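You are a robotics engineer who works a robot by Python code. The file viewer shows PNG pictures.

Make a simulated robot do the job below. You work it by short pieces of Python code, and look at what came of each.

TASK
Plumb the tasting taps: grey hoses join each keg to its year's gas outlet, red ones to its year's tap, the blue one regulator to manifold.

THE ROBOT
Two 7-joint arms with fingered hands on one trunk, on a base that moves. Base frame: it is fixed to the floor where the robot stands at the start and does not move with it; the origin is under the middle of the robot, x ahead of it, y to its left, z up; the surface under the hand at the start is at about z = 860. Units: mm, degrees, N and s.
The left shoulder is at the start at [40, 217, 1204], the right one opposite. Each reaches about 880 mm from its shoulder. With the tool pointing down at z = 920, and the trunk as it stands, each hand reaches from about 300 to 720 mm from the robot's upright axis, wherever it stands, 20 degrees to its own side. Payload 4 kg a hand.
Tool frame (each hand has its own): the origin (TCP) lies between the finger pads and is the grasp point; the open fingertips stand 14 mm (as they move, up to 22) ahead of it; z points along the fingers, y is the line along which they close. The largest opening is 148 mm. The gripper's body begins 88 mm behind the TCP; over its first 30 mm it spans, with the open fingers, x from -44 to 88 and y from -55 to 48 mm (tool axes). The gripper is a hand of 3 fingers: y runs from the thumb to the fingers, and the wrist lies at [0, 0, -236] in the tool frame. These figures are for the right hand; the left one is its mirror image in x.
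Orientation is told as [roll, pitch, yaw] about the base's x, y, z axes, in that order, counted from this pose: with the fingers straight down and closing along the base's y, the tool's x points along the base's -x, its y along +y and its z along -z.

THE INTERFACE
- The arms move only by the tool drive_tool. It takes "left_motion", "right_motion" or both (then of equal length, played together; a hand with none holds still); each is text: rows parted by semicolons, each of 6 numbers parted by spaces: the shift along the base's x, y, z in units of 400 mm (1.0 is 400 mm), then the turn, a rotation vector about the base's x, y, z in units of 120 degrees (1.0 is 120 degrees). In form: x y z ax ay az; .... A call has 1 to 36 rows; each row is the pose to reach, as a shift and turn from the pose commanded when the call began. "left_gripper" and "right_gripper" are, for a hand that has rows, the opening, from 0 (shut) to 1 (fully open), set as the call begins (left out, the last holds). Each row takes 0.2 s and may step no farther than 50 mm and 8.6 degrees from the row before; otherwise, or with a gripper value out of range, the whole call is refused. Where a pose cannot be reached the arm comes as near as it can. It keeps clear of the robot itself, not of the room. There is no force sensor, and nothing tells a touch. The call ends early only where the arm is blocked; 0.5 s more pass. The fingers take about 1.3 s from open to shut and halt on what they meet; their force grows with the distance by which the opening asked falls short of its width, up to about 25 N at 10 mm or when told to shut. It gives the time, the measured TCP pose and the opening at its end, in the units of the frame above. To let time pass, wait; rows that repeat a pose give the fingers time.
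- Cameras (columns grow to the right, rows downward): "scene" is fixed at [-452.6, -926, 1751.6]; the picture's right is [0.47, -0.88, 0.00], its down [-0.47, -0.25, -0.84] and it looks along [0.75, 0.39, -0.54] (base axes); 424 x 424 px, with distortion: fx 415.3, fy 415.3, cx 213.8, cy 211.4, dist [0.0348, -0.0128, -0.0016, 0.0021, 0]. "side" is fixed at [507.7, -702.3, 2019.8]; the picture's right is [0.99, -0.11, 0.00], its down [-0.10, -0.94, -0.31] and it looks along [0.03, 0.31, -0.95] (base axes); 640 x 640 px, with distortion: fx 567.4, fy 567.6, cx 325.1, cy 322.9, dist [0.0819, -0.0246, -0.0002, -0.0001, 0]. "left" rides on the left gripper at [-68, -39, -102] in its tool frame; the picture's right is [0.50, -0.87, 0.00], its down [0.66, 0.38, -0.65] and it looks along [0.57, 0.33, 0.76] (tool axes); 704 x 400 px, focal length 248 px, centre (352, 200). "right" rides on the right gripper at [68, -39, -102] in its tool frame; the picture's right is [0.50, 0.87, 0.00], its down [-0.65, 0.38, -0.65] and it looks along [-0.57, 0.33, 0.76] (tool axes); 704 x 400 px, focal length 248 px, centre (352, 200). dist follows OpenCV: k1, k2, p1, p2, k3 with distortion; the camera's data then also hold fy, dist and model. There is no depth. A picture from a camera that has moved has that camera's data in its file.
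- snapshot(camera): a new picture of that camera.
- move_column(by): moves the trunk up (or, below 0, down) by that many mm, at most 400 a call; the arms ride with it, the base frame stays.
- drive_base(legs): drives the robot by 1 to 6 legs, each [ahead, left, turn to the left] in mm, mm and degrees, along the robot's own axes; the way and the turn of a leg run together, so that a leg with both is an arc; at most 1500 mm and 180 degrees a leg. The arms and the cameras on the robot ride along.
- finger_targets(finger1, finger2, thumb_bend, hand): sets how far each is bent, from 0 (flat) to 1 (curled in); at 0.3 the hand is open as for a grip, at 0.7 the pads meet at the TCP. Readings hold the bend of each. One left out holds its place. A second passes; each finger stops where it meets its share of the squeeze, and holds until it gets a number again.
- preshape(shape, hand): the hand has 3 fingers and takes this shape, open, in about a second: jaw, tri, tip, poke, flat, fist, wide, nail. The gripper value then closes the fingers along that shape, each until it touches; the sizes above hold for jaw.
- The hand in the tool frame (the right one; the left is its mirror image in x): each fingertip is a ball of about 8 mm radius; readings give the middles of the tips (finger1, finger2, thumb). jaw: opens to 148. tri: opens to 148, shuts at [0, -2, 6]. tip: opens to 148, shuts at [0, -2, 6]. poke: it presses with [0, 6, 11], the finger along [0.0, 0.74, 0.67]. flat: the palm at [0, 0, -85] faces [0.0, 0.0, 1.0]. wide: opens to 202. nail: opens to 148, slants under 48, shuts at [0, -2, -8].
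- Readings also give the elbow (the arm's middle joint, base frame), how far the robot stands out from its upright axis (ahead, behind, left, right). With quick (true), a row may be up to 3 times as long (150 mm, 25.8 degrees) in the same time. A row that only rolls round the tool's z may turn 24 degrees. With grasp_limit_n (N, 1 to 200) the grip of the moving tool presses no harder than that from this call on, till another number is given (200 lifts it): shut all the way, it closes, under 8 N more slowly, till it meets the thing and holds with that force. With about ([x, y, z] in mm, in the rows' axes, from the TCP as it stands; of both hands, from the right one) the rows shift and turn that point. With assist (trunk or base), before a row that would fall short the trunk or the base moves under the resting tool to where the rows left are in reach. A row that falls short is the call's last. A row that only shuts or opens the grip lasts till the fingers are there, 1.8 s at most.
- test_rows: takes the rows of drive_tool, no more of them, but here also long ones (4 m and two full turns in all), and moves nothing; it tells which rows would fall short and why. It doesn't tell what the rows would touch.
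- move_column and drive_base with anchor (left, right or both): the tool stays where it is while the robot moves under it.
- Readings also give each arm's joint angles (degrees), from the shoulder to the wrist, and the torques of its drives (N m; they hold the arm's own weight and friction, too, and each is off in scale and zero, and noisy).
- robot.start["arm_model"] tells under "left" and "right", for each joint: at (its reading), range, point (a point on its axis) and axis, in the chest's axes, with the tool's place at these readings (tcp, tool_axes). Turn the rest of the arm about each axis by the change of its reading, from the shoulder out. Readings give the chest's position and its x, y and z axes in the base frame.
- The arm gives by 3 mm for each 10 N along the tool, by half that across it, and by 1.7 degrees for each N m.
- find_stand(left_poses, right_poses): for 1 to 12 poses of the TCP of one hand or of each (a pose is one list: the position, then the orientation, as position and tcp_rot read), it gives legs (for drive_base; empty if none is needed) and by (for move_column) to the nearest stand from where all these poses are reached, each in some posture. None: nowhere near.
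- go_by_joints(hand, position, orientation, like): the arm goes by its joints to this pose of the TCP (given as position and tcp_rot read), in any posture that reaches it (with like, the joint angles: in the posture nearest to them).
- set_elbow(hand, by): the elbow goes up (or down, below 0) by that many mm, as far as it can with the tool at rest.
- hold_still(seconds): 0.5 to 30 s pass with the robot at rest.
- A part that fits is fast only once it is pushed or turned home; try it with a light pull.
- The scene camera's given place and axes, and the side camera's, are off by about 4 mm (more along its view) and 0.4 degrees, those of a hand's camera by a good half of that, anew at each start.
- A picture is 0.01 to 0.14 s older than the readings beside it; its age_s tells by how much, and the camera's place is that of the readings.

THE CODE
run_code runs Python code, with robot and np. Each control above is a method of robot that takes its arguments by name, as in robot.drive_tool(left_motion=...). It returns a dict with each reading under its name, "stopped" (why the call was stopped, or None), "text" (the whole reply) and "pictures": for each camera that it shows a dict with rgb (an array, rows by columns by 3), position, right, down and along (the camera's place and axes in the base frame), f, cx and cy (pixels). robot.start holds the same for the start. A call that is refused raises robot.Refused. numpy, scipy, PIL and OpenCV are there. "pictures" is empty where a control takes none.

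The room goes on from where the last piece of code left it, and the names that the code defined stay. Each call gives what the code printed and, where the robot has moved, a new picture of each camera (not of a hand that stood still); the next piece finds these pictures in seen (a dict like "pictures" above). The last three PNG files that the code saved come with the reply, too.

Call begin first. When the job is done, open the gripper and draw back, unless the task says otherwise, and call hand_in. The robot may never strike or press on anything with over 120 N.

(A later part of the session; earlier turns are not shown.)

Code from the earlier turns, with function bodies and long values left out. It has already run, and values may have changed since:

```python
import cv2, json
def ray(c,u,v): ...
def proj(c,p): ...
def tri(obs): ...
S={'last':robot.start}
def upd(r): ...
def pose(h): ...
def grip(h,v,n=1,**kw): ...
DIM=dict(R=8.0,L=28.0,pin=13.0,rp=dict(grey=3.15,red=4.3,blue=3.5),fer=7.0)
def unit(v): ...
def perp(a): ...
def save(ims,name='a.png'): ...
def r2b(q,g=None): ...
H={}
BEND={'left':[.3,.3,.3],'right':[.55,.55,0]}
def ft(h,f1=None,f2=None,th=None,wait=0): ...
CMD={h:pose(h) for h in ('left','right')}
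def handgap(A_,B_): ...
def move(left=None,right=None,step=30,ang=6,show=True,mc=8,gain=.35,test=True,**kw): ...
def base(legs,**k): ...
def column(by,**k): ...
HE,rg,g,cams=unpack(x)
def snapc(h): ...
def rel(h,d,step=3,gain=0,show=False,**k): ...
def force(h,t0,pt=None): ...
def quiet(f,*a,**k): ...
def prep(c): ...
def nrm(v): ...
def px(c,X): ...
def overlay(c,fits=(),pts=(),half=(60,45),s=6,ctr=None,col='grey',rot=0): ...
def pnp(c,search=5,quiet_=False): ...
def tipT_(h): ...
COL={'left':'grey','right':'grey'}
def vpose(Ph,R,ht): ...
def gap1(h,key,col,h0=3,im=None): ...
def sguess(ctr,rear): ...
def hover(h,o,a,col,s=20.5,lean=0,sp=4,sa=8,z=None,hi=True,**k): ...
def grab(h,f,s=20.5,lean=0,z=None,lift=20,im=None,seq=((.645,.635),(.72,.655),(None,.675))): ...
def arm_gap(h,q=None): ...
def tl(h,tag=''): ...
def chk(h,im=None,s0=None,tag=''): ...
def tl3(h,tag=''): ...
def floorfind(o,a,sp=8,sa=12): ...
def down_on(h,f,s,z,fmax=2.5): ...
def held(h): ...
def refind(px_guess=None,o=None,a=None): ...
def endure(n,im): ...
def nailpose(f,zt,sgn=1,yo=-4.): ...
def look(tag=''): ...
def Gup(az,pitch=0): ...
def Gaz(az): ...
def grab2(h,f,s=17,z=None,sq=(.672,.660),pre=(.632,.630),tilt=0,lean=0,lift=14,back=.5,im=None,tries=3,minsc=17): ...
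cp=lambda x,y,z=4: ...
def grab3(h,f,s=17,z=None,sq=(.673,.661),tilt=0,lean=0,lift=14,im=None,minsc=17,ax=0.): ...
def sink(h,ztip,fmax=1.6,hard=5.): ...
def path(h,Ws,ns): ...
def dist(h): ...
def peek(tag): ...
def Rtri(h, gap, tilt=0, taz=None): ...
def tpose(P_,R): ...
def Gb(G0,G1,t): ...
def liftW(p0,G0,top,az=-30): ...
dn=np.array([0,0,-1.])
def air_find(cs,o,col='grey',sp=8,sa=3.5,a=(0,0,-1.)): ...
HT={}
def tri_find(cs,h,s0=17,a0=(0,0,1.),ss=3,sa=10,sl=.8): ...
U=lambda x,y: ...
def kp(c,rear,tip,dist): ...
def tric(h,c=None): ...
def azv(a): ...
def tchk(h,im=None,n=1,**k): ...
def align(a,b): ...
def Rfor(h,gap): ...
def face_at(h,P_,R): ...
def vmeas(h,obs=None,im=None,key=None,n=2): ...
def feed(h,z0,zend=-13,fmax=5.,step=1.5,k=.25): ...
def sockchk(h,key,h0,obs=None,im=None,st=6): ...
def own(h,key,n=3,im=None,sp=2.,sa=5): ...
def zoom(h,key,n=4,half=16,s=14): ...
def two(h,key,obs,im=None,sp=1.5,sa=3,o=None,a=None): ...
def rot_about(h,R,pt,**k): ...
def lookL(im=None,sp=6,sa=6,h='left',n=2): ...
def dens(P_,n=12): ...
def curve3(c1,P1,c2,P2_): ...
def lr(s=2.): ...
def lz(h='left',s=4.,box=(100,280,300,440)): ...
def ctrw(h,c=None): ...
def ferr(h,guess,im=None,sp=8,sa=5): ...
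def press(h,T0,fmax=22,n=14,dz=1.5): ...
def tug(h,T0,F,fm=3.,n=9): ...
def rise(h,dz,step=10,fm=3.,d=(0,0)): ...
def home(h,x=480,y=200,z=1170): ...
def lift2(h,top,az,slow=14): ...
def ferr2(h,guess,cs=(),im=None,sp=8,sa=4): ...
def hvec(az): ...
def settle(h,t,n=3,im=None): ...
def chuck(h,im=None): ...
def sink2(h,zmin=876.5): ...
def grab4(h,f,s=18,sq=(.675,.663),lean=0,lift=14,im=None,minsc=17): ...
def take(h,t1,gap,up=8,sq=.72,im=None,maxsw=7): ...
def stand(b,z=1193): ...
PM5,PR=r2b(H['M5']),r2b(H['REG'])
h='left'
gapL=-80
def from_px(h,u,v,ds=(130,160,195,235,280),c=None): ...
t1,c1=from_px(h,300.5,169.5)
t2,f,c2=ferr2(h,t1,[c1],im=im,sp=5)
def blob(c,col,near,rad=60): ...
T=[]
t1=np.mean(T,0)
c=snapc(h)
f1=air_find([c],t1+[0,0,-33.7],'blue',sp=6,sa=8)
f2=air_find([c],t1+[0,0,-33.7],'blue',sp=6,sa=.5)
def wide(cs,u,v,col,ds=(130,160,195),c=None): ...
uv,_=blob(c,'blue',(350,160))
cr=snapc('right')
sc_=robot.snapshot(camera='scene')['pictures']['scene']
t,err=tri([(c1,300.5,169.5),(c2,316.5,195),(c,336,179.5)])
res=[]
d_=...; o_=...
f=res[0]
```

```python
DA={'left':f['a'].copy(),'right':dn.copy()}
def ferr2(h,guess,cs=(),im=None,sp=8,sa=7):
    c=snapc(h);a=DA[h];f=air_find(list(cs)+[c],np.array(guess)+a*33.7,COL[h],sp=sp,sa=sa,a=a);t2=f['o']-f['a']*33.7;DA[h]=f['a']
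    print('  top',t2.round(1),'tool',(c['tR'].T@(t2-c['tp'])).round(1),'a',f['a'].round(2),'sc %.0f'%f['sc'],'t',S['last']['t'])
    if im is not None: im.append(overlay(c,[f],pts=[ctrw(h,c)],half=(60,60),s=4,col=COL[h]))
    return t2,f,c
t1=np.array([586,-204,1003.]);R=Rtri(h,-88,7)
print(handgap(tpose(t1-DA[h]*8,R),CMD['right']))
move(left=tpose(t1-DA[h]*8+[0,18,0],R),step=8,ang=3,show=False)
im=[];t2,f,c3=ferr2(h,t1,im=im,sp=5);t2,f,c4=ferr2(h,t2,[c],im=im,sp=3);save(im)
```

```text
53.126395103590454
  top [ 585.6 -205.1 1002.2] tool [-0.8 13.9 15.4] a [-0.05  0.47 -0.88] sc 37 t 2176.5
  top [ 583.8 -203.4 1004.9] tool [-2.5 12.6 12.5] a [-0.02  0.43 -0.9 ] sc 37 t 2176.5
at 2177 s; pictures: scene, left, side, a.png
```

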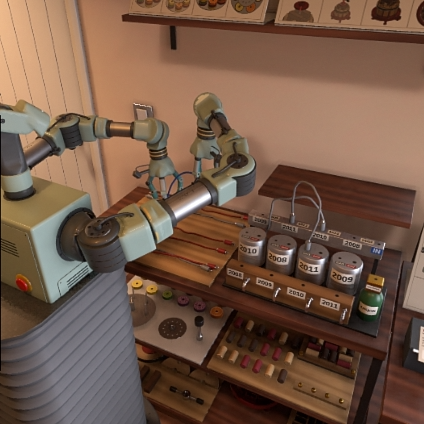

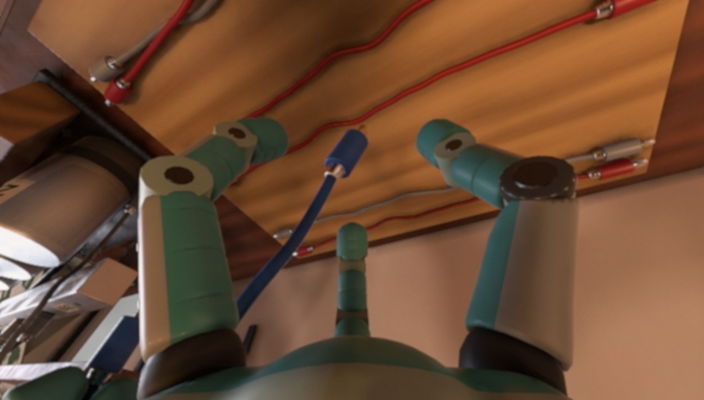

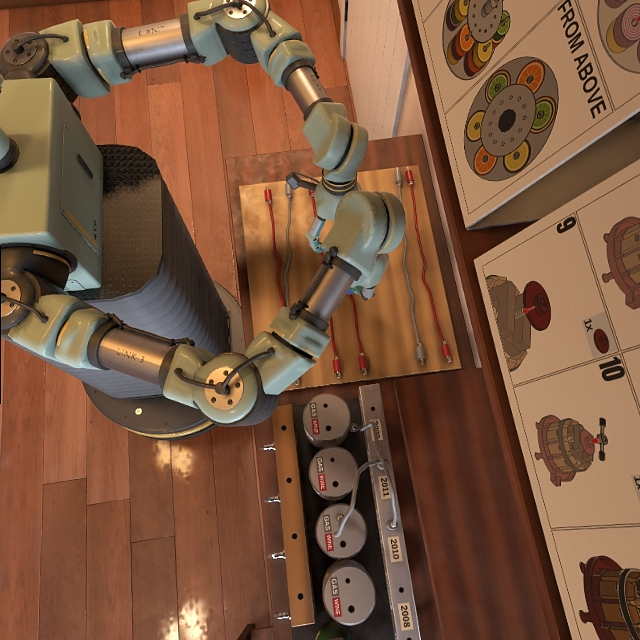

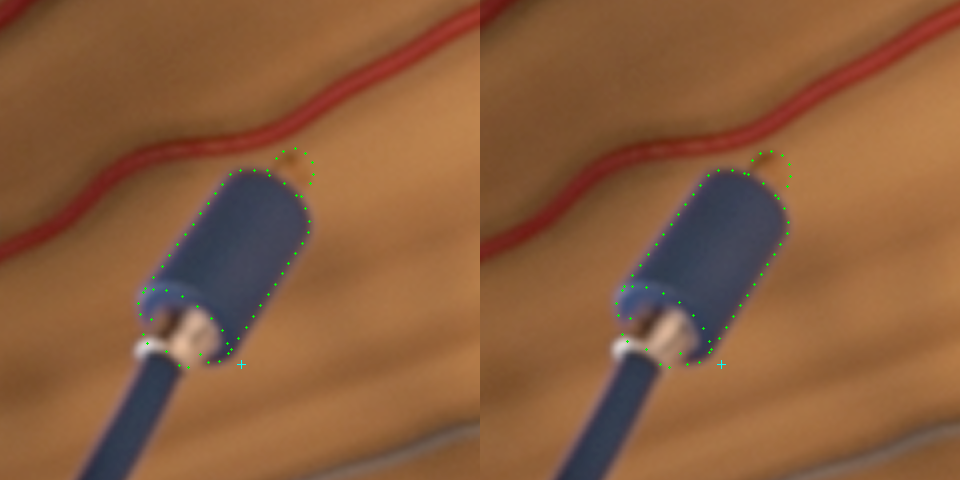

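```python
def take(h,t1,gap,up=7,sq=.72,im=None,maxsw=7,pre=6):
    rel(h,t1-DA[h]*up-hvec(gap)*pre-ctrw(h),step=12,gain=.3)
    t,sw=settle(h,t1,3);print('  swing',sw.round(1))
    if sw[:2].max()>maxsw: print('  too much swing');return False
    d=t-DA[h]*up-ctrw(h);print('  trim',d.round(1));quiet(rel,h,d,step=4)
    ft(h,.645,.645,.64)
    if im is not None: im.append(lz(h,s=2.6,box=(100,260,290,420)))
    ft(h,sq,sq,sq-.005)
    t=np.array(S['last'][h+'_fingertips']);print('  chuck r',np.hypot(t[:,0],t[:,1]).round(1))
    if im is not None: im.append(lz(h,s=2.6,box=(100,260,290,420)))
    BEND[h]=[.68]*3;return True
im=[];take(h,np.array([584.5,-204,1003.5]),-88,up=7,im=im);save(im)
```

```text
top [ 585.9 -203.9 1002.2] tool [ 1.   1.5 14.9] a [-0.06  0.43 -0.9 ] sc 38 t 2177.5
  top [ 586. -204. 1002.] tool [ 1.1  1.4 15. ] a [-0.06  0.44 -0.9 ] sc 38 t 2178.4
  top [ 586.6 -204.6 1000.5] tool [ 1.7  1.9 16.5] a [-0.06  0.45 -0.89] sc 38 t 2178.9
  swing [0.7 0.7 1.7]
  trim [ 1.3 -5.1 -4.4]
[[-17, 10, 6], [17, 10, 6], [0, -20, 6]]
  chuck r [8.7 7.7 7.9]
[[-8, 4, 4], [7, 4, 4], [0, -8, 6]]
at 2182 s; pictures: scene, left, side, a.png
```

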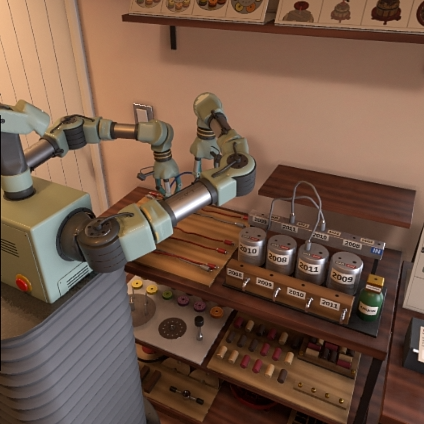

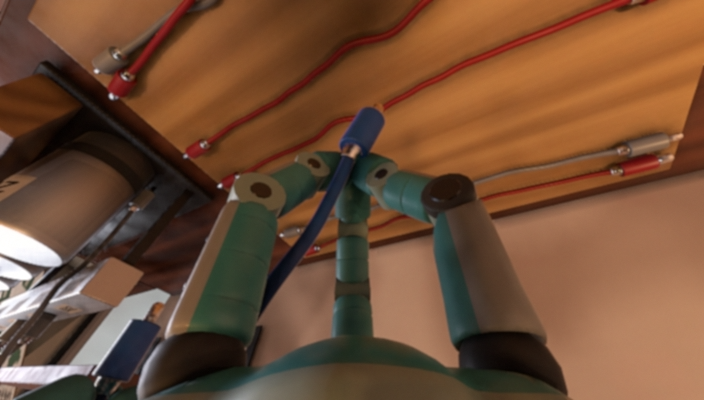

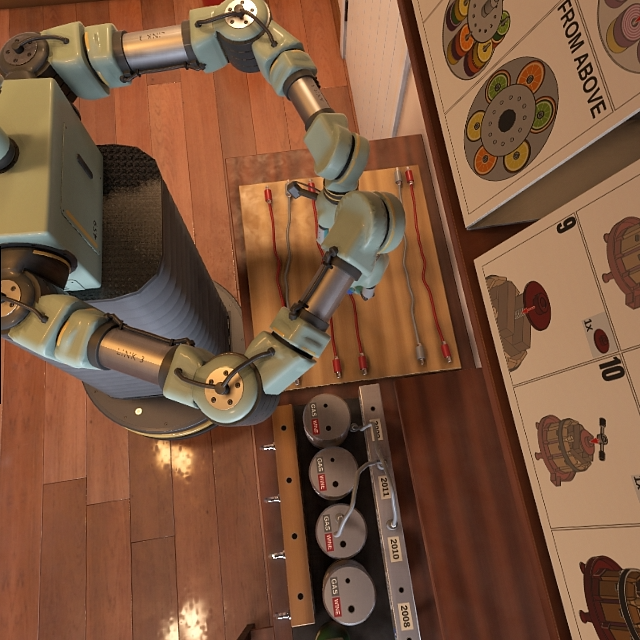

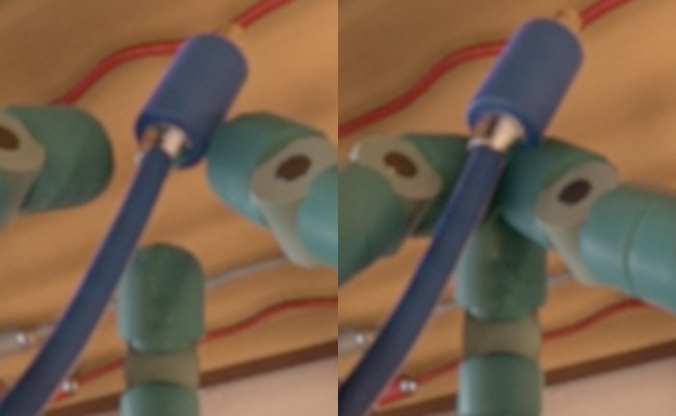

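```python
def take(h,t1,gap,up=8,sq=.72,im=None,maxsw=7,pre=0,off=5,bias=None):
    sg=-1 if h=='right' else 1;R=CMD[h][1];e2=R@np.array([.866*sg,.5,0]);bias={'left':.025,'right':0.}[h] if bias is None else bias
    rel(h,t1-DA[h]*up-e2*off-hvec(gap)*pre-ctrw(h),step=12,gain=.3)
    t,sw=settle(h,t1,3);print('  swing',sw.round(1))
    if sw[:2].max()>maxsw: print('  too much swing');return False
    p,R=pose(h);t=t+(p+R@HE[h][0]-t)*bias
    d=t-DA[h]*up-e2*off-ctrw(h);print('  trim',d.round(1));quiet(rel,h,d,step=4)
    ft(h,.69,.58,.685)
    if im is not None: im.append(lz(h,s=2.6,box=(100,260,290,420)))
    ft(h,sq,sq,sq-.005)
    t=np.array(S['last'][h+'_fingertips']);print('  chuck r',np.hypot(t[:,0],t[:,1]).round(1))
    if im is not None: im.append(lz(h,s=2.6,box=(100,260,290,420)))
    BEND[h]=[.68]*3;return True
grip(h,.45);BEND[h]=[.53]*3;upd(robot.hold_still(seconds=2))
im=[];take(h,np.array([584,-203,1005.]),-88,up=9,im=im);save(im)
```

```text
top [ 578.7 -201.1 1005.7] tool [-1.7 -2.8 12.5] a [-0.06  0.42 -0.9 ] sc 36 t 2186.5
  top [ 578.9 -201.7 1005.3] tool [-1.5 -2.2 12.8] a [-0.05  0.42 -0.91] sc 37 t 2190.2
  top [ 586.2 -200.5 1006.5] tool [ 5.7 -3.  11.5] a [-0.01  0.41 -0.91] sc 35 t 2190.7
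  swing [7.4 1.2 1.2]
  too much swing
Traceback (most recent call last):
  File "code265", line 15, in <module>
    im=[];take(h,np.array([584,-203,1005.]),-88,up=9,im=im);save(im)
                                                            ~~~~^^^^
  File "code12", line 78, in save
    ims=ims if isinstance(ims,list) else [ims];H=max(i.shape[0] for i in ims)
                                                 ~~~^^^^^^^^^^^^^^^^^^^^^^^^^
ValueError: max() iterable argument is empty
at 2191 s; pictures: scene, left, side
```

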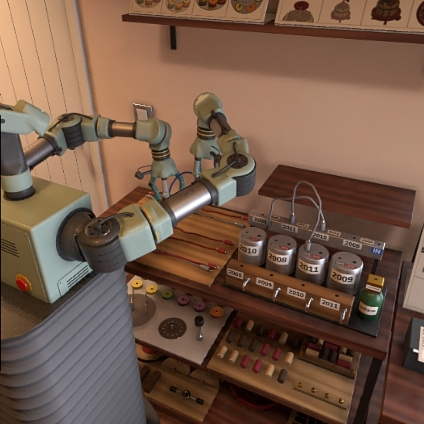

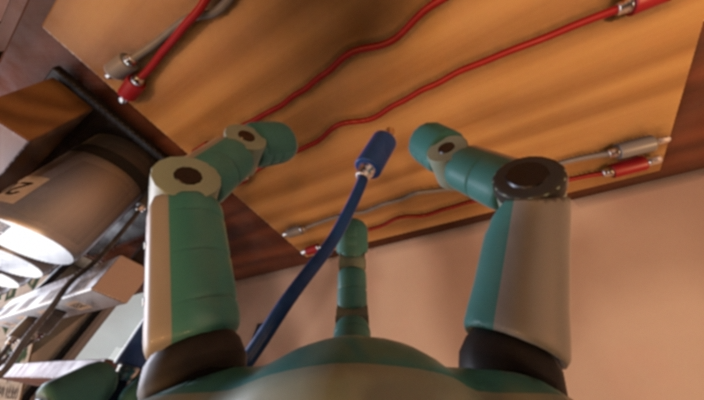

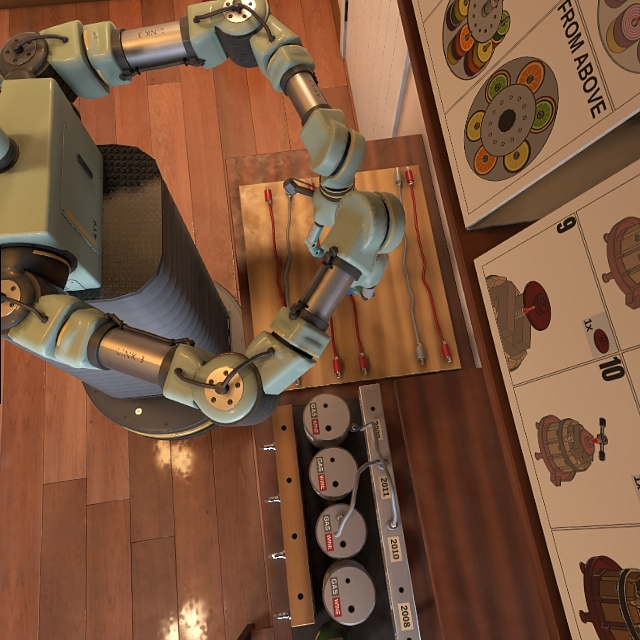

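```python
im=[];take(h,np.array([582,-201,1006.]),-88,up=9,im=im,off=8,maxsw=11,bias=.015);save(im)
```

```text
top [ 581.4 -203.2 1004.3] tool [ 6.   0.6 14.5] a [-0.08  0.4  -0.91] sc 37 t 2191.5
  top [ 583.7 -203.6 1003. ] tool [ 8.3  0.7 15.9] a [-0.07  0.43 -0.9 ] sc 38 t 2192.5
  top [ 587.3 -201.9 1005.2] tool [11.9 -0.5 13.5] a [-0.02  0.41 -0.91] sc 36 t 2193.1
  swing [5.9 1.6 2.2]
  trim [ 0.1 -1.4  0.7]
[[-13, 8, 8], [27, 16, 6], [0, -12, 5]]
  chuck r [ 8.4 13.2  9.1]
[[-7, 4, 6], [12, 6, 7], [0, -9, 6]]
at 2197 s; pictures: scene, left, side, a.png
```

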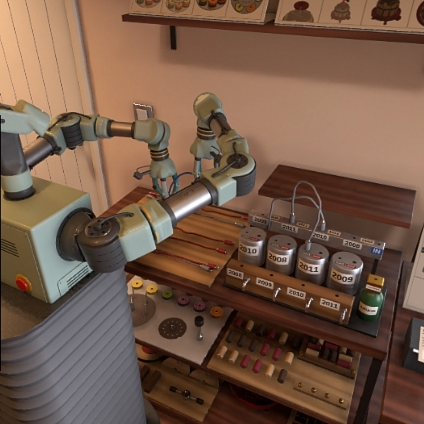

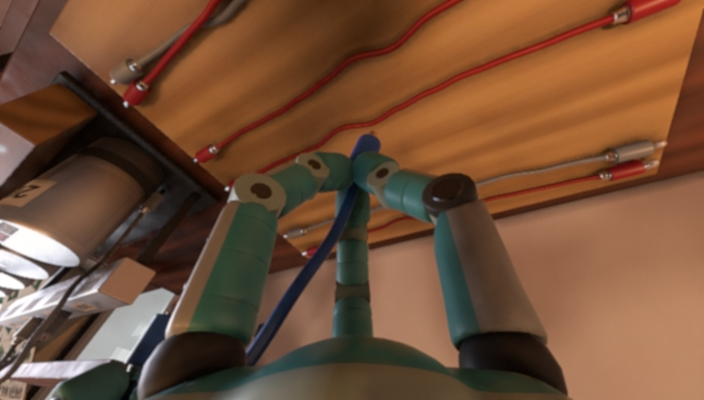

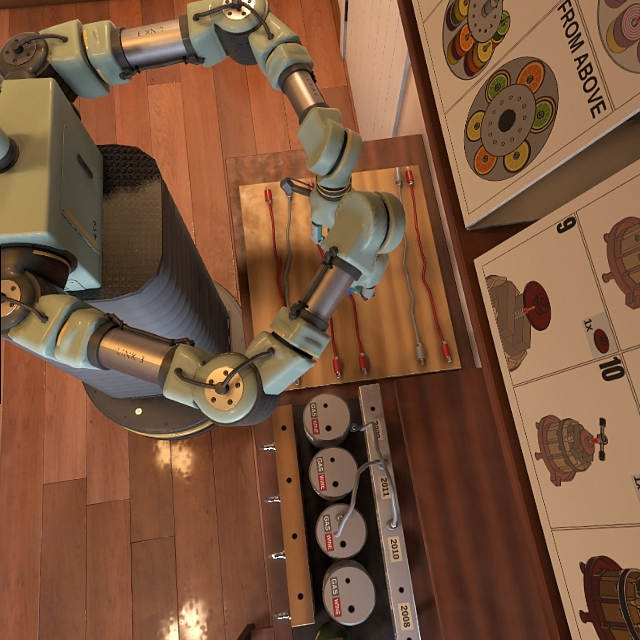

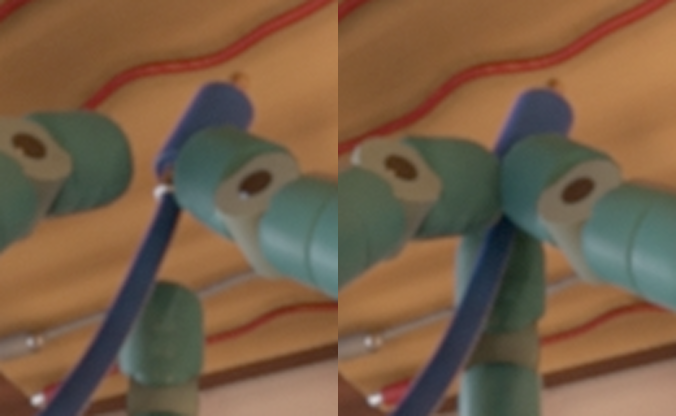

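```python
def both(L,R_,**k):
    k.setdefault('show',False);k.setdefault('step',12);k.setdefault('ang',4);return move(left=L,right=R_,**k)
def rr():
    for h in ('left','right'):
        t=np.array(S['last'][h+'_fingertips']);print(' ',h,ctrw(h).round(),'r',np.hypot(t[:,0],t[:,1]).round(1),np.round(S['last'][h+'_joint angles']).astype(int).tolist())
b=S['last']['robot x, y, heading']
both(tpose([b[0]+420,b[1]+10,1110],Rtri('left',-45,14)),tpose([b[0]+520,b[1]-100,1110],Rtri('right',128,5)));rr()
column(70)
base([[-170,0,0],[0,-790-b[1],-b[2]]]);rr()
save([lz('left',s=2.6,box=(100,260,290,420)),lz('right',s=2.6,box=(100,260,290,420))])
```

```text
left [ 473. -139. 1110.] r [ 9.2 13.7  6.1] [123, 22, -101, 115, 132, -82, 69]
  right [ 572. -250. 1110.] r [9.9 9.1 8.3] [101, 24, -78, 84, 151, -132, -16]
chest [53.3, -147.5, 1266.6] None
base [-120.1, -792.0, 0.2] None
  left [ 307. -782. 1182.] r [ 9.1 12.4  6.9] [123, 22, -101, 115, 132, -82, 69]
  right [ 406. -893. 1179.] r [9.9 9.1 8.3] [101, 24, -79, 84, 151, -132, -16]
[[-8, 5, 4], [10, 7, 7], [0, -7, 5]]
[[9, 4, 6], [-8, 4, 6], [0, -8, 6]]
at 2211 s; pictures: scene, right, left, side, a.png
```

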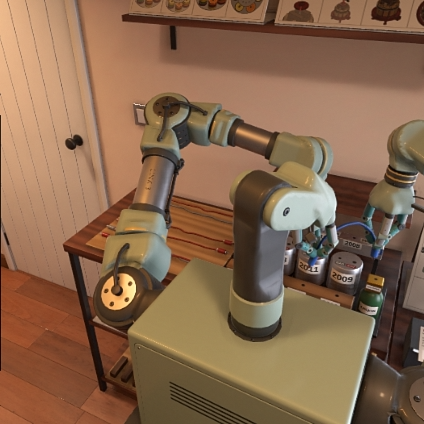

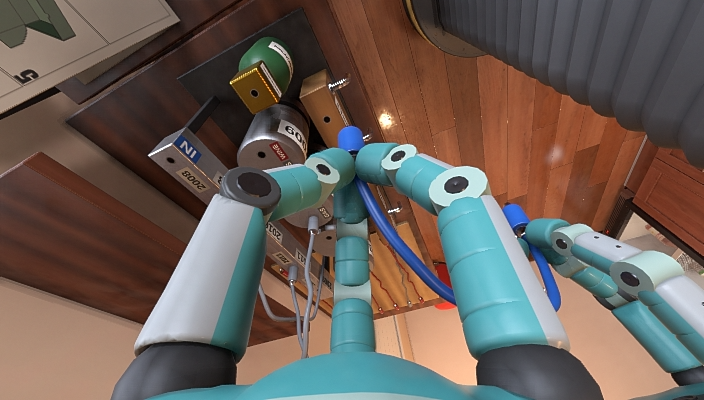

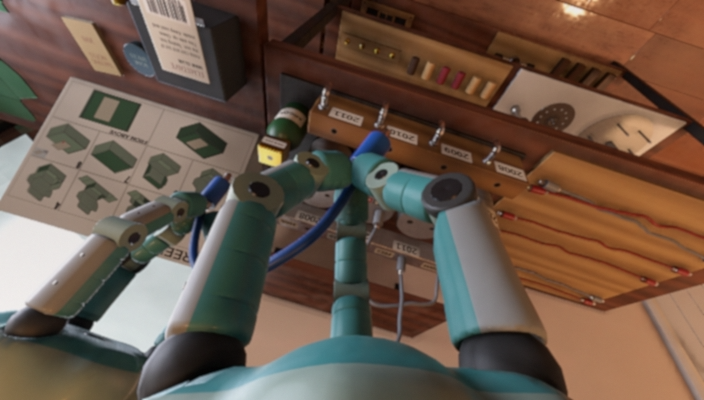

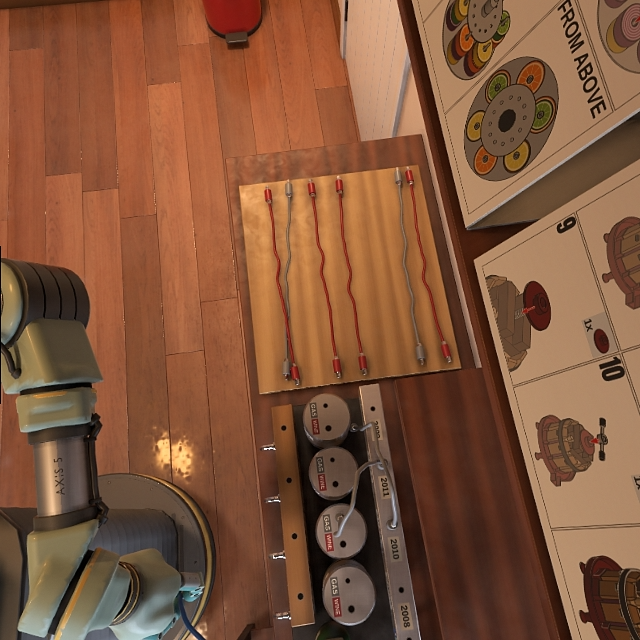

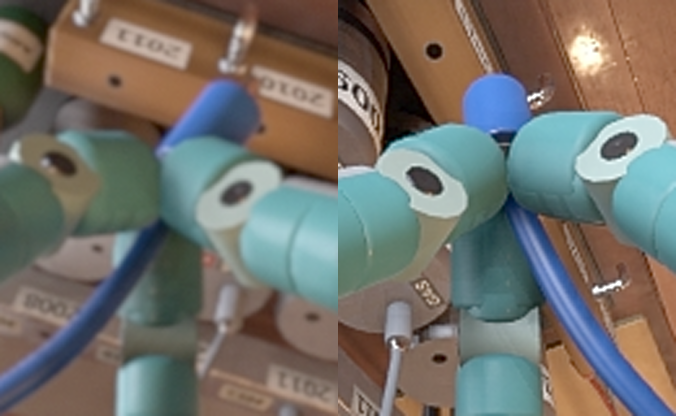

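```python
b=S['last']['robot x, y, heading'];base([[30-b[0],0,0]])
RM5=Rtri('right',122,0)
both(tpose([492,-805,1125],Rtri('left',-38,14)),vpose(PM5,RM5,72),step=6);rr();upd(robot.hold_still(seconds=1))
h='right';HT[h]=dict(ot=np.array([0,-2,48.]),at=np.array([0,0,1.]));im=[]
c,f,e=two('right','M5','left',im,sp=3,sa=4);print(ctrw(h,c)-PM5);save(im)
```

```text
base [30.7, -792.1, 0.6] None
  left [ 492. -806. 1123.] r [ 9.1 12.4  6.9] [117, 16, -106, 109, 123, -78, 74]
  right [ 616. -893. 1106.] r [9.9 9.1 8.3] [93, 19, -78, 73, 135, -129, -21]
   M5 tip [ 4.5  0.5 12.2] a [ 0.16  0.21 -0.96] sc 19 s 45.8 lat [ 9.6 -7.4  3.3] holes 6 8 [[9, 4, 6], [-8, 4, 6], [0, -8, 6]]
[ 0.35 -0.39 72.22]
at 2223 s; pictures: scene, right, left, side, a.png
```

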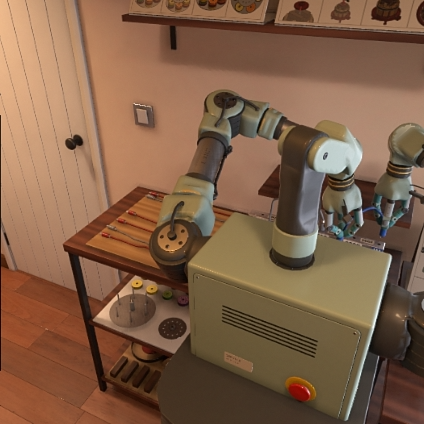

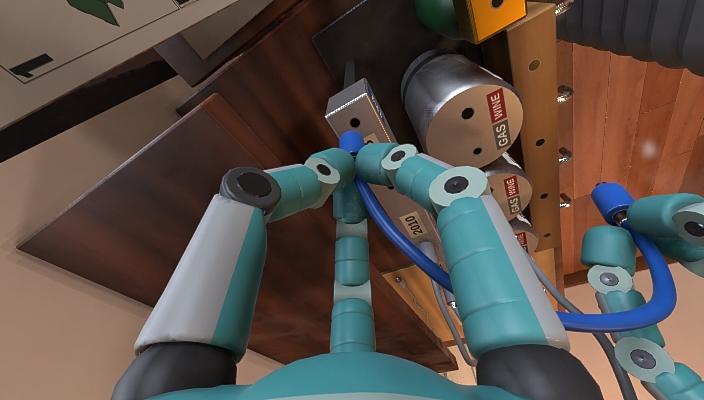

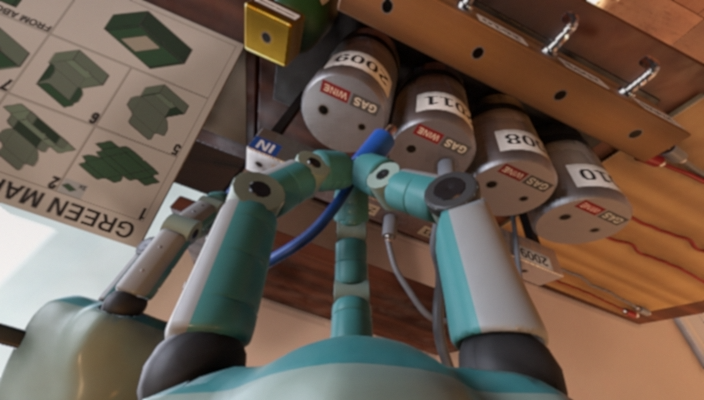

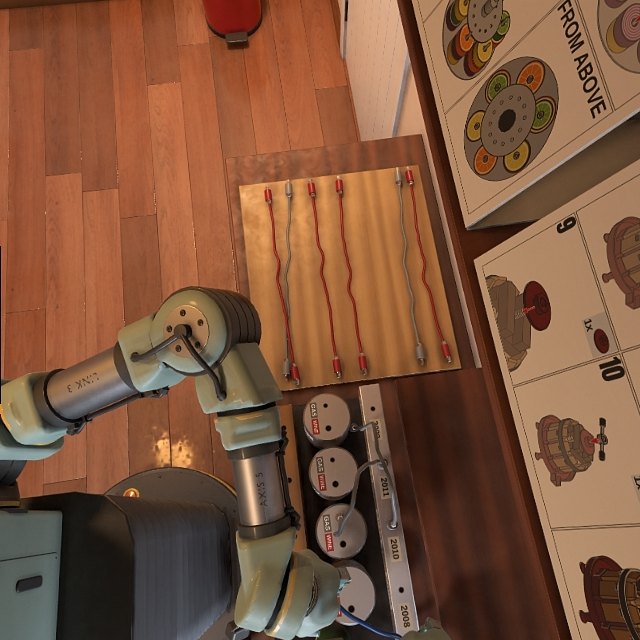

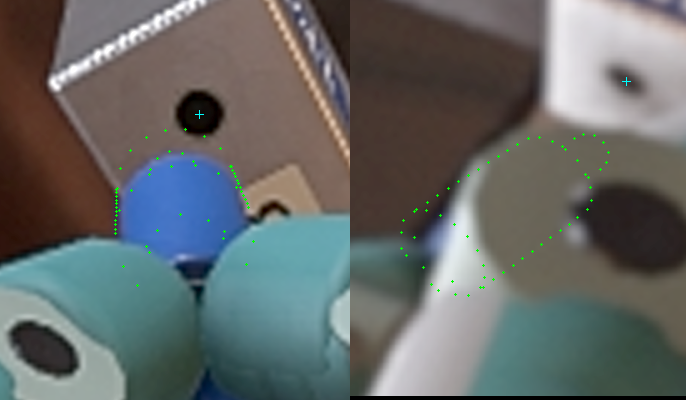

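```python
move(left=tpose([495,-808,1105],Rtri('left',-38,23)),step=6,ang=3,show=False)
HT[h]=dict(ot=np.array([0,-2,48.]),at=np.array([0,0,1.]));im=[]
c,f,e=two('right','M5','left',im,sp=3,sa=2);print(ctrw(h,c)-PM5);save(im)
```

```text
M5 tip [-0.5 -2.6 20.4] a [-0.01 -0.   -1.  ] sc 15 s 38.9 lat [ 1.3 -2.7  0. ] holes 6 7 [[9, 4, 6], [-8, 4, 6], [0, -8, 6]]
[ 0.3  -0.14 72.35]
at 2226 s; pictures: scene, left, side, a.png
```

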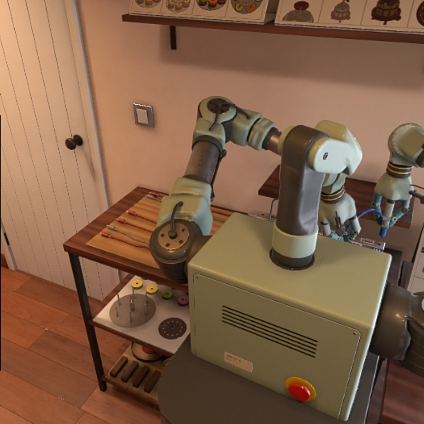

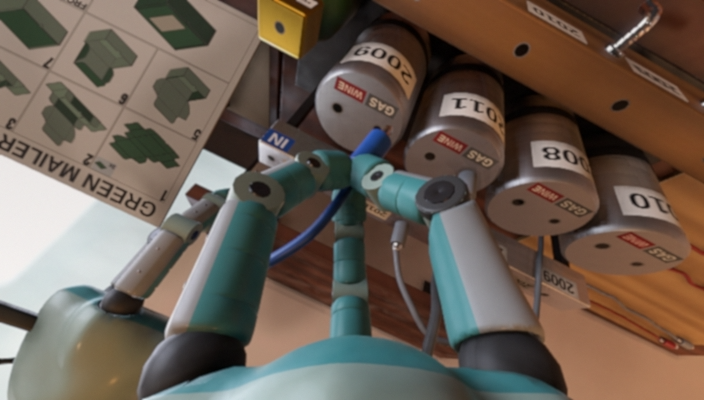

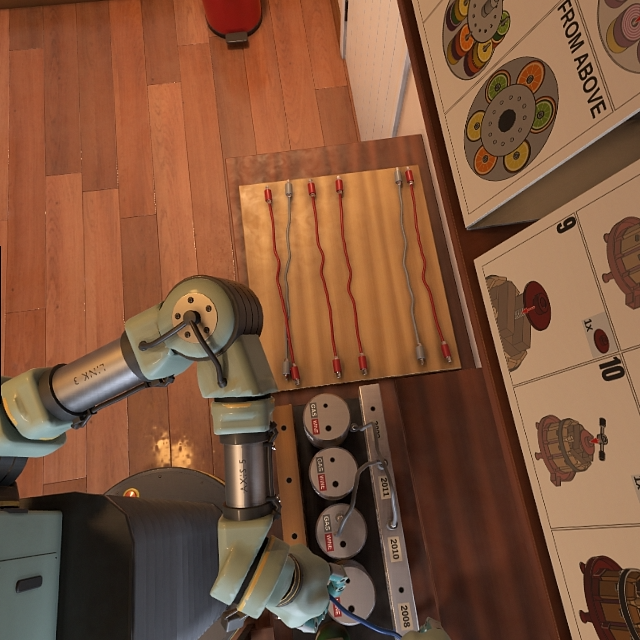

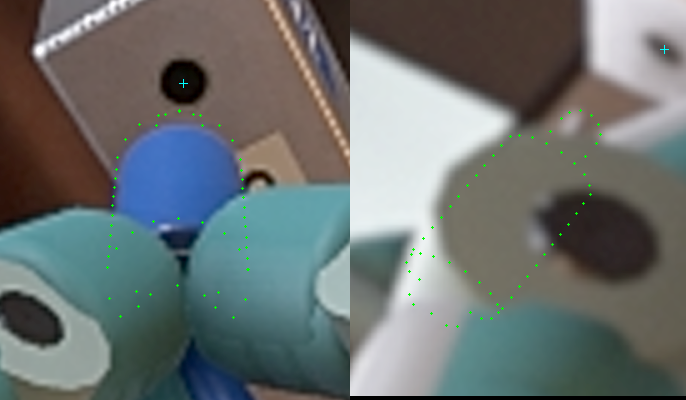

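```python
def rim_pts(c,O,a,smax=11):
    R=DIM['R'];W=c['position']-O;hh=W@a;wp=W-hh[:,None]*a;D=np.linalg.norm(wp,axis=1,keepdims=True);e1=wp/D;e2=np.cross(a,e1);al=np.arccos(R/D);P_=[];T=[]
    for t in np.linspace(-1.35,1.35,15): P_.append(O+R*(np.cos(t)*e1+np.sin(t)*e2));T.append(-np.sin(t)*e1+np.cos(t)*e2)
    for sg in (1,-1):
        for s in np.linspace(1,smax,5): P_.append(O-a*s+R*(np.cos(al)*e1+sg*np.sin(al)*e2));T.append(np.tile(a,(len(O),1)))
    return np.stack(P_,1),np.stack(T,1)
def rimfit(c,o0,a=dn,rng=4.):
    prep(c);GT=c['GT'].astype(np.float32);e1,e2=perp(unit(o0-c['position']));best=o0
    for r_,n in ((rng,41),(.3,13)):
        g=np.linspace(-r_,r_,n);U,V=[x.ravel() for x in np.meshgrid(g,g)];O=best+U[:,None]*e1+V[:,None]*e2
        X,T=rim_pts(c,O,a);u=px(c,X);t=nrm(px(c,X+T*.2)-u);u=u.astype(np.float32);G=cv2.remap(GT,u[...,0],u[...,1],cv2.INTER_LINEAR)
        gn=np.sqrt(np.maximum(0,G[...,0]*t[...,1]**2-2*G[...,1]*t[...,0]*t[...,1]+G[...,2]*t[...,0]**2));gt=np.sqrt(np.maximum(0,G[...,0]*t[...,0]**2+2*G[...,1]*t[...,0]*t[...,1]+G[...,2]*t[...,1]**2))
        e=np.maximum(gn-gt,0);s=np.sqrt(e).mean(1);best=O[s.argmax()]
    return best,float(s.max())
def rim_ov(c,o,Ph,a=dn,half=24,s=9):
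    X,_=rim_pts(c,o[None],a);im=overlay(c,pts=[Ph],half=(half,half),s=s,ctr=proj(c,o));ctr=proj(c,o);x0=int(round(ctr[0]-half));y0=int(round(ctr[1]-half))
    for uv in proj(c,X[0]): cv2.circle(im,(int(round((uv[0]+.5-x0)*s-.5)),int(round((uv[1]+.5-y0)*s-.5))),1,(0,255,0),-1)
    return im
def avg(h,n=3):
    cs=[snapc(h) for i in range(n)];c=dict(cs[-1]);c['rgb']=np.mean([x['rgb'] for x in cs],0).astype(np.uint8);return pnp(c,quiet_=True)
def hang(h,key,s0=40,ss=3.,sl=1.3,im=None,off=1.5,rng=4.):
    # hanging swivel plug from the own camera; prior: under the tips' middle, a little away from the hose gap
    Ph=r2b(H[key]);c=avg(h);m=c['tp']+c['tR']@(tric(h,c)+[0,-off,0]);o0=m+dn*s0;o,sc=rimfit(c,o0,rng=rng);d=unit(o-c['position'])
    Wt=np.array([1/sl,1/sl,1/ss]);t=-((d*Wt)@((o-o0)*Wt))/((d*Wt)@(d*Wt));o=o+t*d;e=o+dn*13-Ph
    print('  ',key,'tip',e.round(1),'s %.1f'%(m[2]-o[2]),'lat',(o-m)[:2].round(1),'sc %.2f'%sc,'holes',c.get('nh'),c['d'].round(1))
    if im is not None: im.append(rim_ov(c,o,Ph))
    return c,o,e
im=[];c,o,e=hang('right','M5',im=im);cl=avg('left');im.append(overlay(cl,[dict(o=o,a=dn)],pts=[PM5],half=(24,24),s=9,col='blue'));save(im)
```

```text
M5 tip [ 0.  -1.2 18.5] s 40.7 lat [-0.3 -0.1] sc 0.62 holes 6 [ 0.4 -0.8 -0. ]
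at 2228 s; pictures: a.png
```

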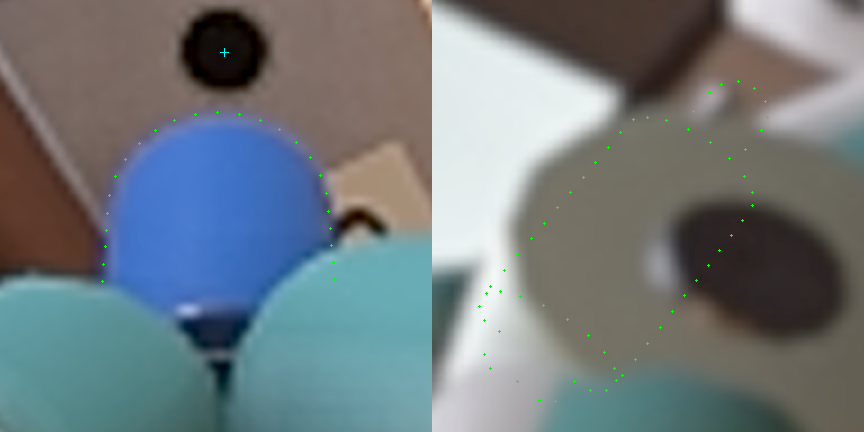

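```python
quiet(rel,'right',[0,1.2,-14.5],step=3);upd(robot.hold_still(seconds=.5))
im=[];c,o,e=hang('right','M5',s0=40.5,im=im);cl=avg('left');im.append(overlay(cl,[dict(o=o,a=dn)],pts=[PM5],half=(18,18),s=12,col='blue',ctr=proj(cl,PM5+[0,0,10])));save(im)
```

```text
M5 tip [0.  0.3 2.7] s 40.9 lat [-0.6  0.1] sc 0.55 holes 5 [ 0.7 -0.6 -0. ]
at 2231 s; pictures: scene, right, side, a.png
```

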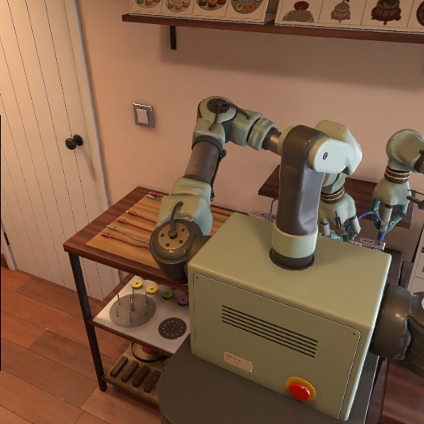

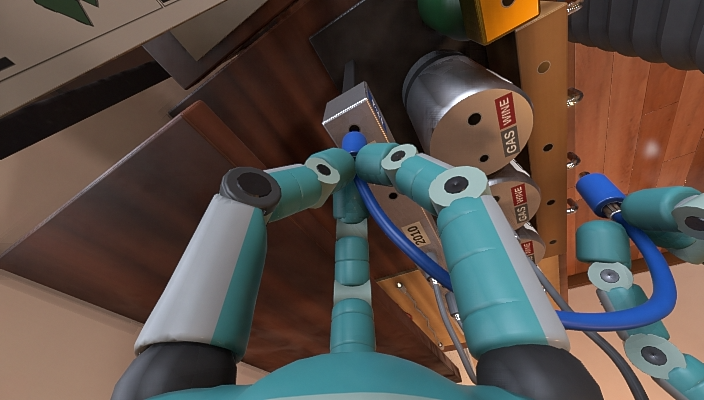

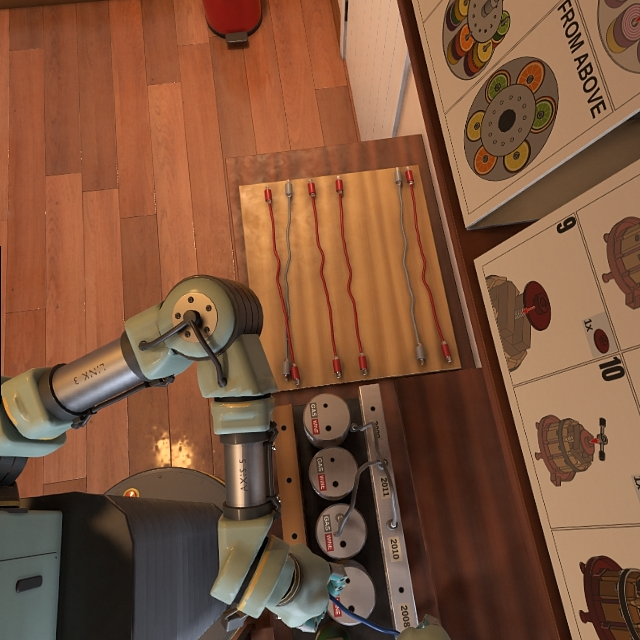

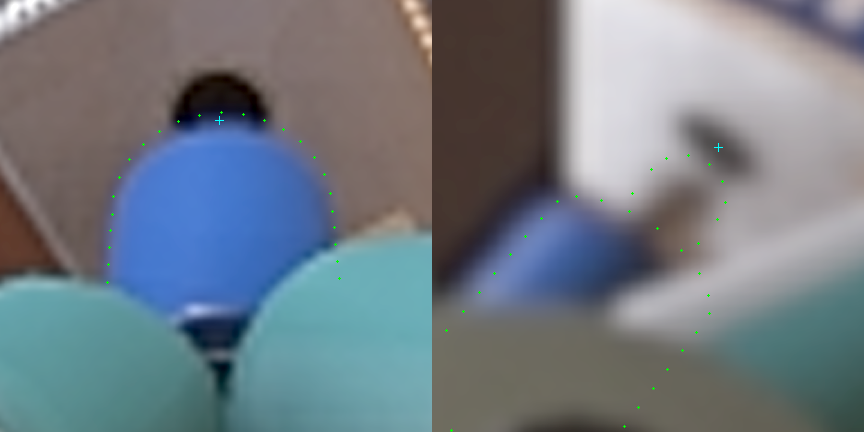

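```python
h='right';z,F,T0=feed(h,3.8,zend=-7,fmax=3,k=0)
def peek(h,key,obs,im,gap=None):
    Ph=r2b(H[key]);c=avg(h,2);print('  ctr',(ctrw(h,c)-Ph).round(1),np.round(c['tips']).astype(int).tolist())
    fs=[] if gap is None else [dict(o=Ph+[0,0,gap],a=dn)]
    im.append(overlay(c,fs,pts=[Ph],half=(24,24),s=9,ctr=proj(c,Ph+[0,0,20]),col=COL[h]))
    if obs: co=avg(obs,2);im.append(overlay(co,fs,pts=[Ph],half=(24,24),s=9,ctr=proj(co,Ph+[0,0,16]),col=COL[h]))
im=[];peek(h,'M5','left',im,gap=7);save(im)
```

```text
[(2.3, [-0.9, -0.6, 0.7]), (0.8, [-0.3, -0.0, 0.3]), (-0.7, [0.3, 0.2, 0.0]), (-2.2, [0.7, 0.5, -0.4]), (-3.7, [-0.2, -0.2, 1.1]), (-5.2, [-0.0, 0.0, 1.6]), (-6.7, [-0.0, 0.0, 2.4]), (-7.0, [0.0, -0.0, 2.9])]
  ctr [ 0.8  0.7 47.4] [[9, 4, 6], [-8, 4, 6], [0, -8, 6]]
at 2238 s; pictures: scene, right, side, a.png
```

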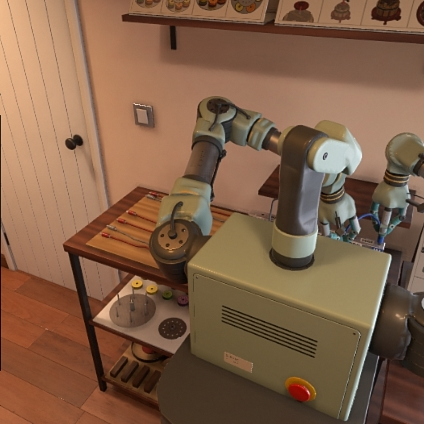

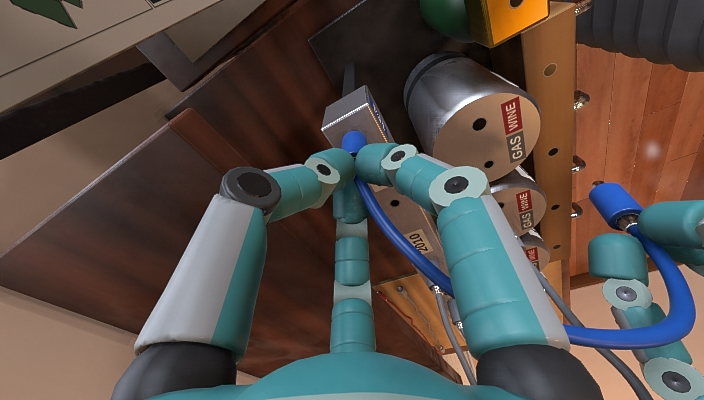

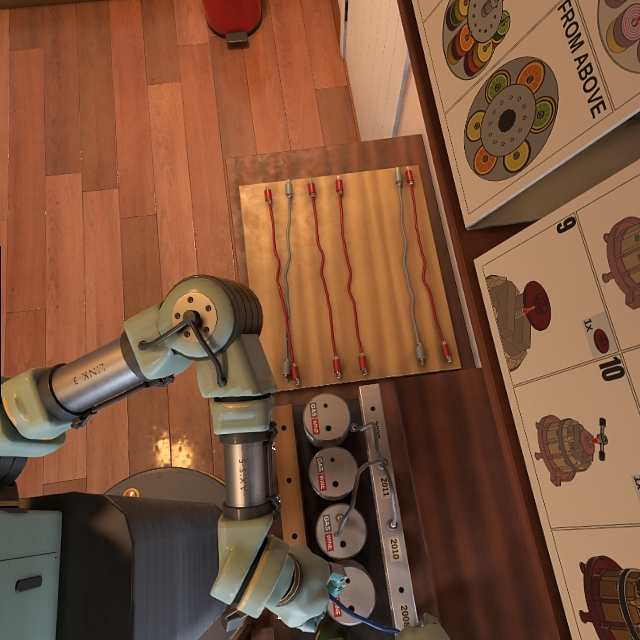

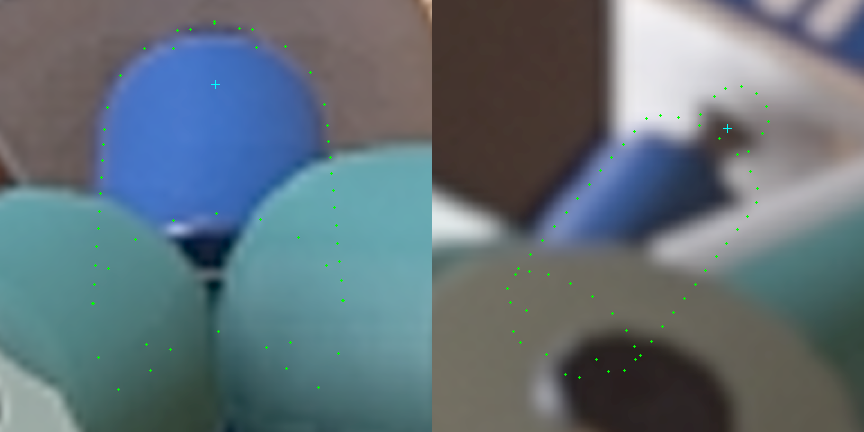

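```python
def press(h,T0,fmax=21,n=24,dz=1.6):
    log=[];F=force(h,T0)
    for i in range(n):
        d=np.r_[np.clip(F[:2]*.12,-.4,.4),-dz];quiet(rel,h,d);F=force(h,T0);log.append(round(float(F[2]),1))
        if F[2]>fmax or np.hypot(*F[:2])>10: break
    print('  press',log,'lat',F[:2].round(1));return F
ft(h,.70,.70,.695);F=press(h,T0);im=[];peek(h,'M5','left',im,gap=0);save(im)
```

```text
press [4.0, 4.6, 5.7, 5.8, 6.6, 8.2, 10.1, 12.8, 13.6, 10.3, 12.2, 12.6, 14.9, 20.1, 22.9] lat [-5.   1.8]
  ctr [-2.4  3.1 34. ] [[7, 2, 6], [-11, 2, 8], [-1, -14, 7]]
at 2250 s; pictures: scene, right, side, a.png
```

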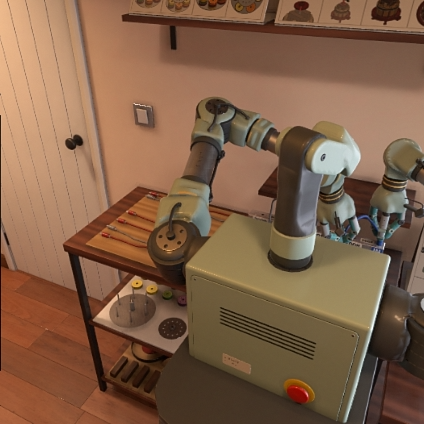

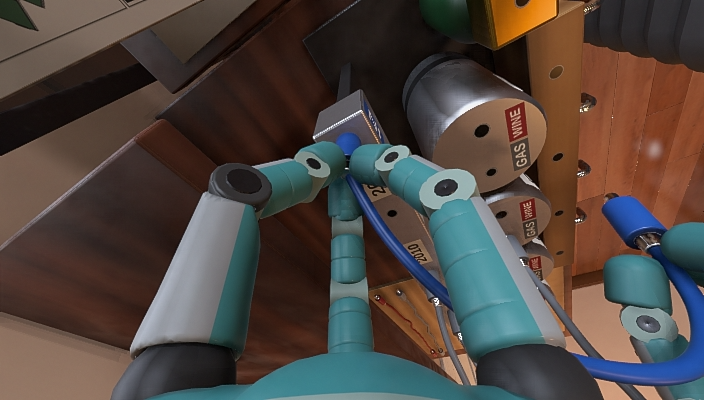

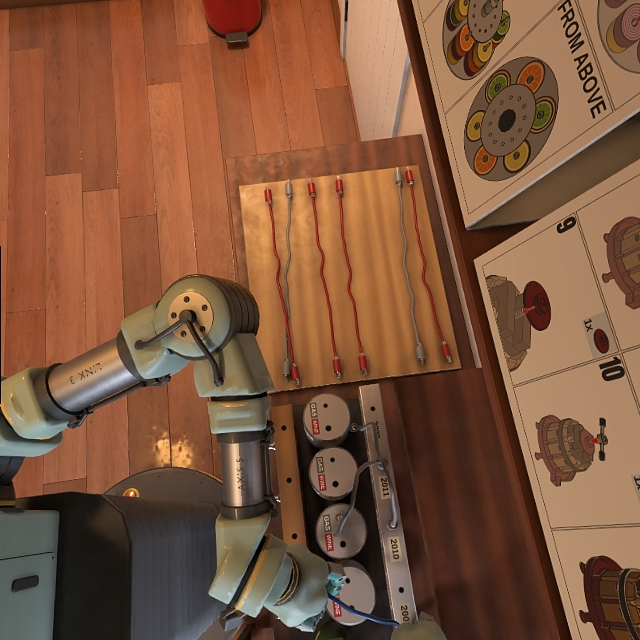

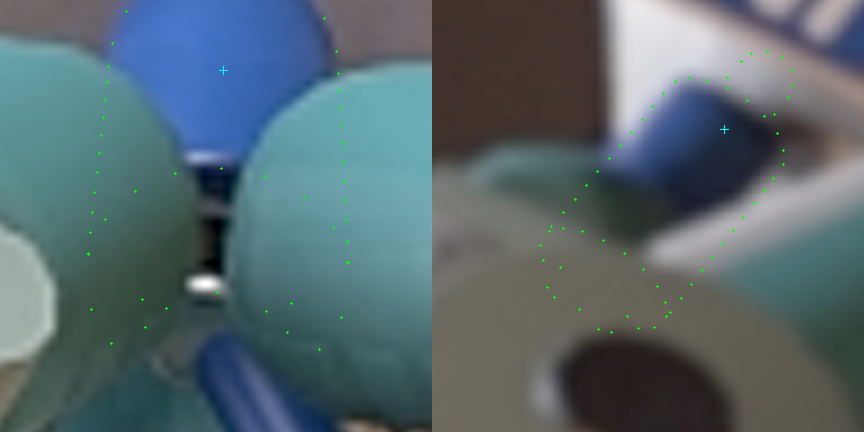

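```python
def letgo(h,key,T0,F,im=None,op=.22,back=(0,0)):
    quiet(rel,h,[back[0],back[1],F[2]*.3]);ft(h,.715,.715,.71);log=[]
    for i in range(12):
        quiet(rel,h,[0,0,1.5]);F=force(h,T0);log.append(round(float(F[2]),1))
        if F[2]<-3: break
    print('  pull',log);quiet(rel,h,[0,0,-2]);grip(h,op);BEND[h]=[.7-.385*op]*3;quiet(rel,h,[0,0,12],step=4,gain=.5)
    return gap1(h,key,COL[h],0,im)
im=[];c,f=letgo(h,'M5',T0,F,im,back=(1.5,-1.5));peek(h,'M5','left',im,gap=0);save(im)
```

```text
pull [8.2, 5.2, 1.0, -3.6]
   M5 gap -1.5 x [ 0.12 -0.05 -1.52 -0.55 -1.12] sc 40.5 holes 4 [ 0.32 -1.47 -0.36]
  ctr [ 0.4 -1.7 45.3] [[21, 12, 6], [-21, 12, 6], [0, -24, 6]]
at 2258 s; pictures: scene, right, side, a.png
```

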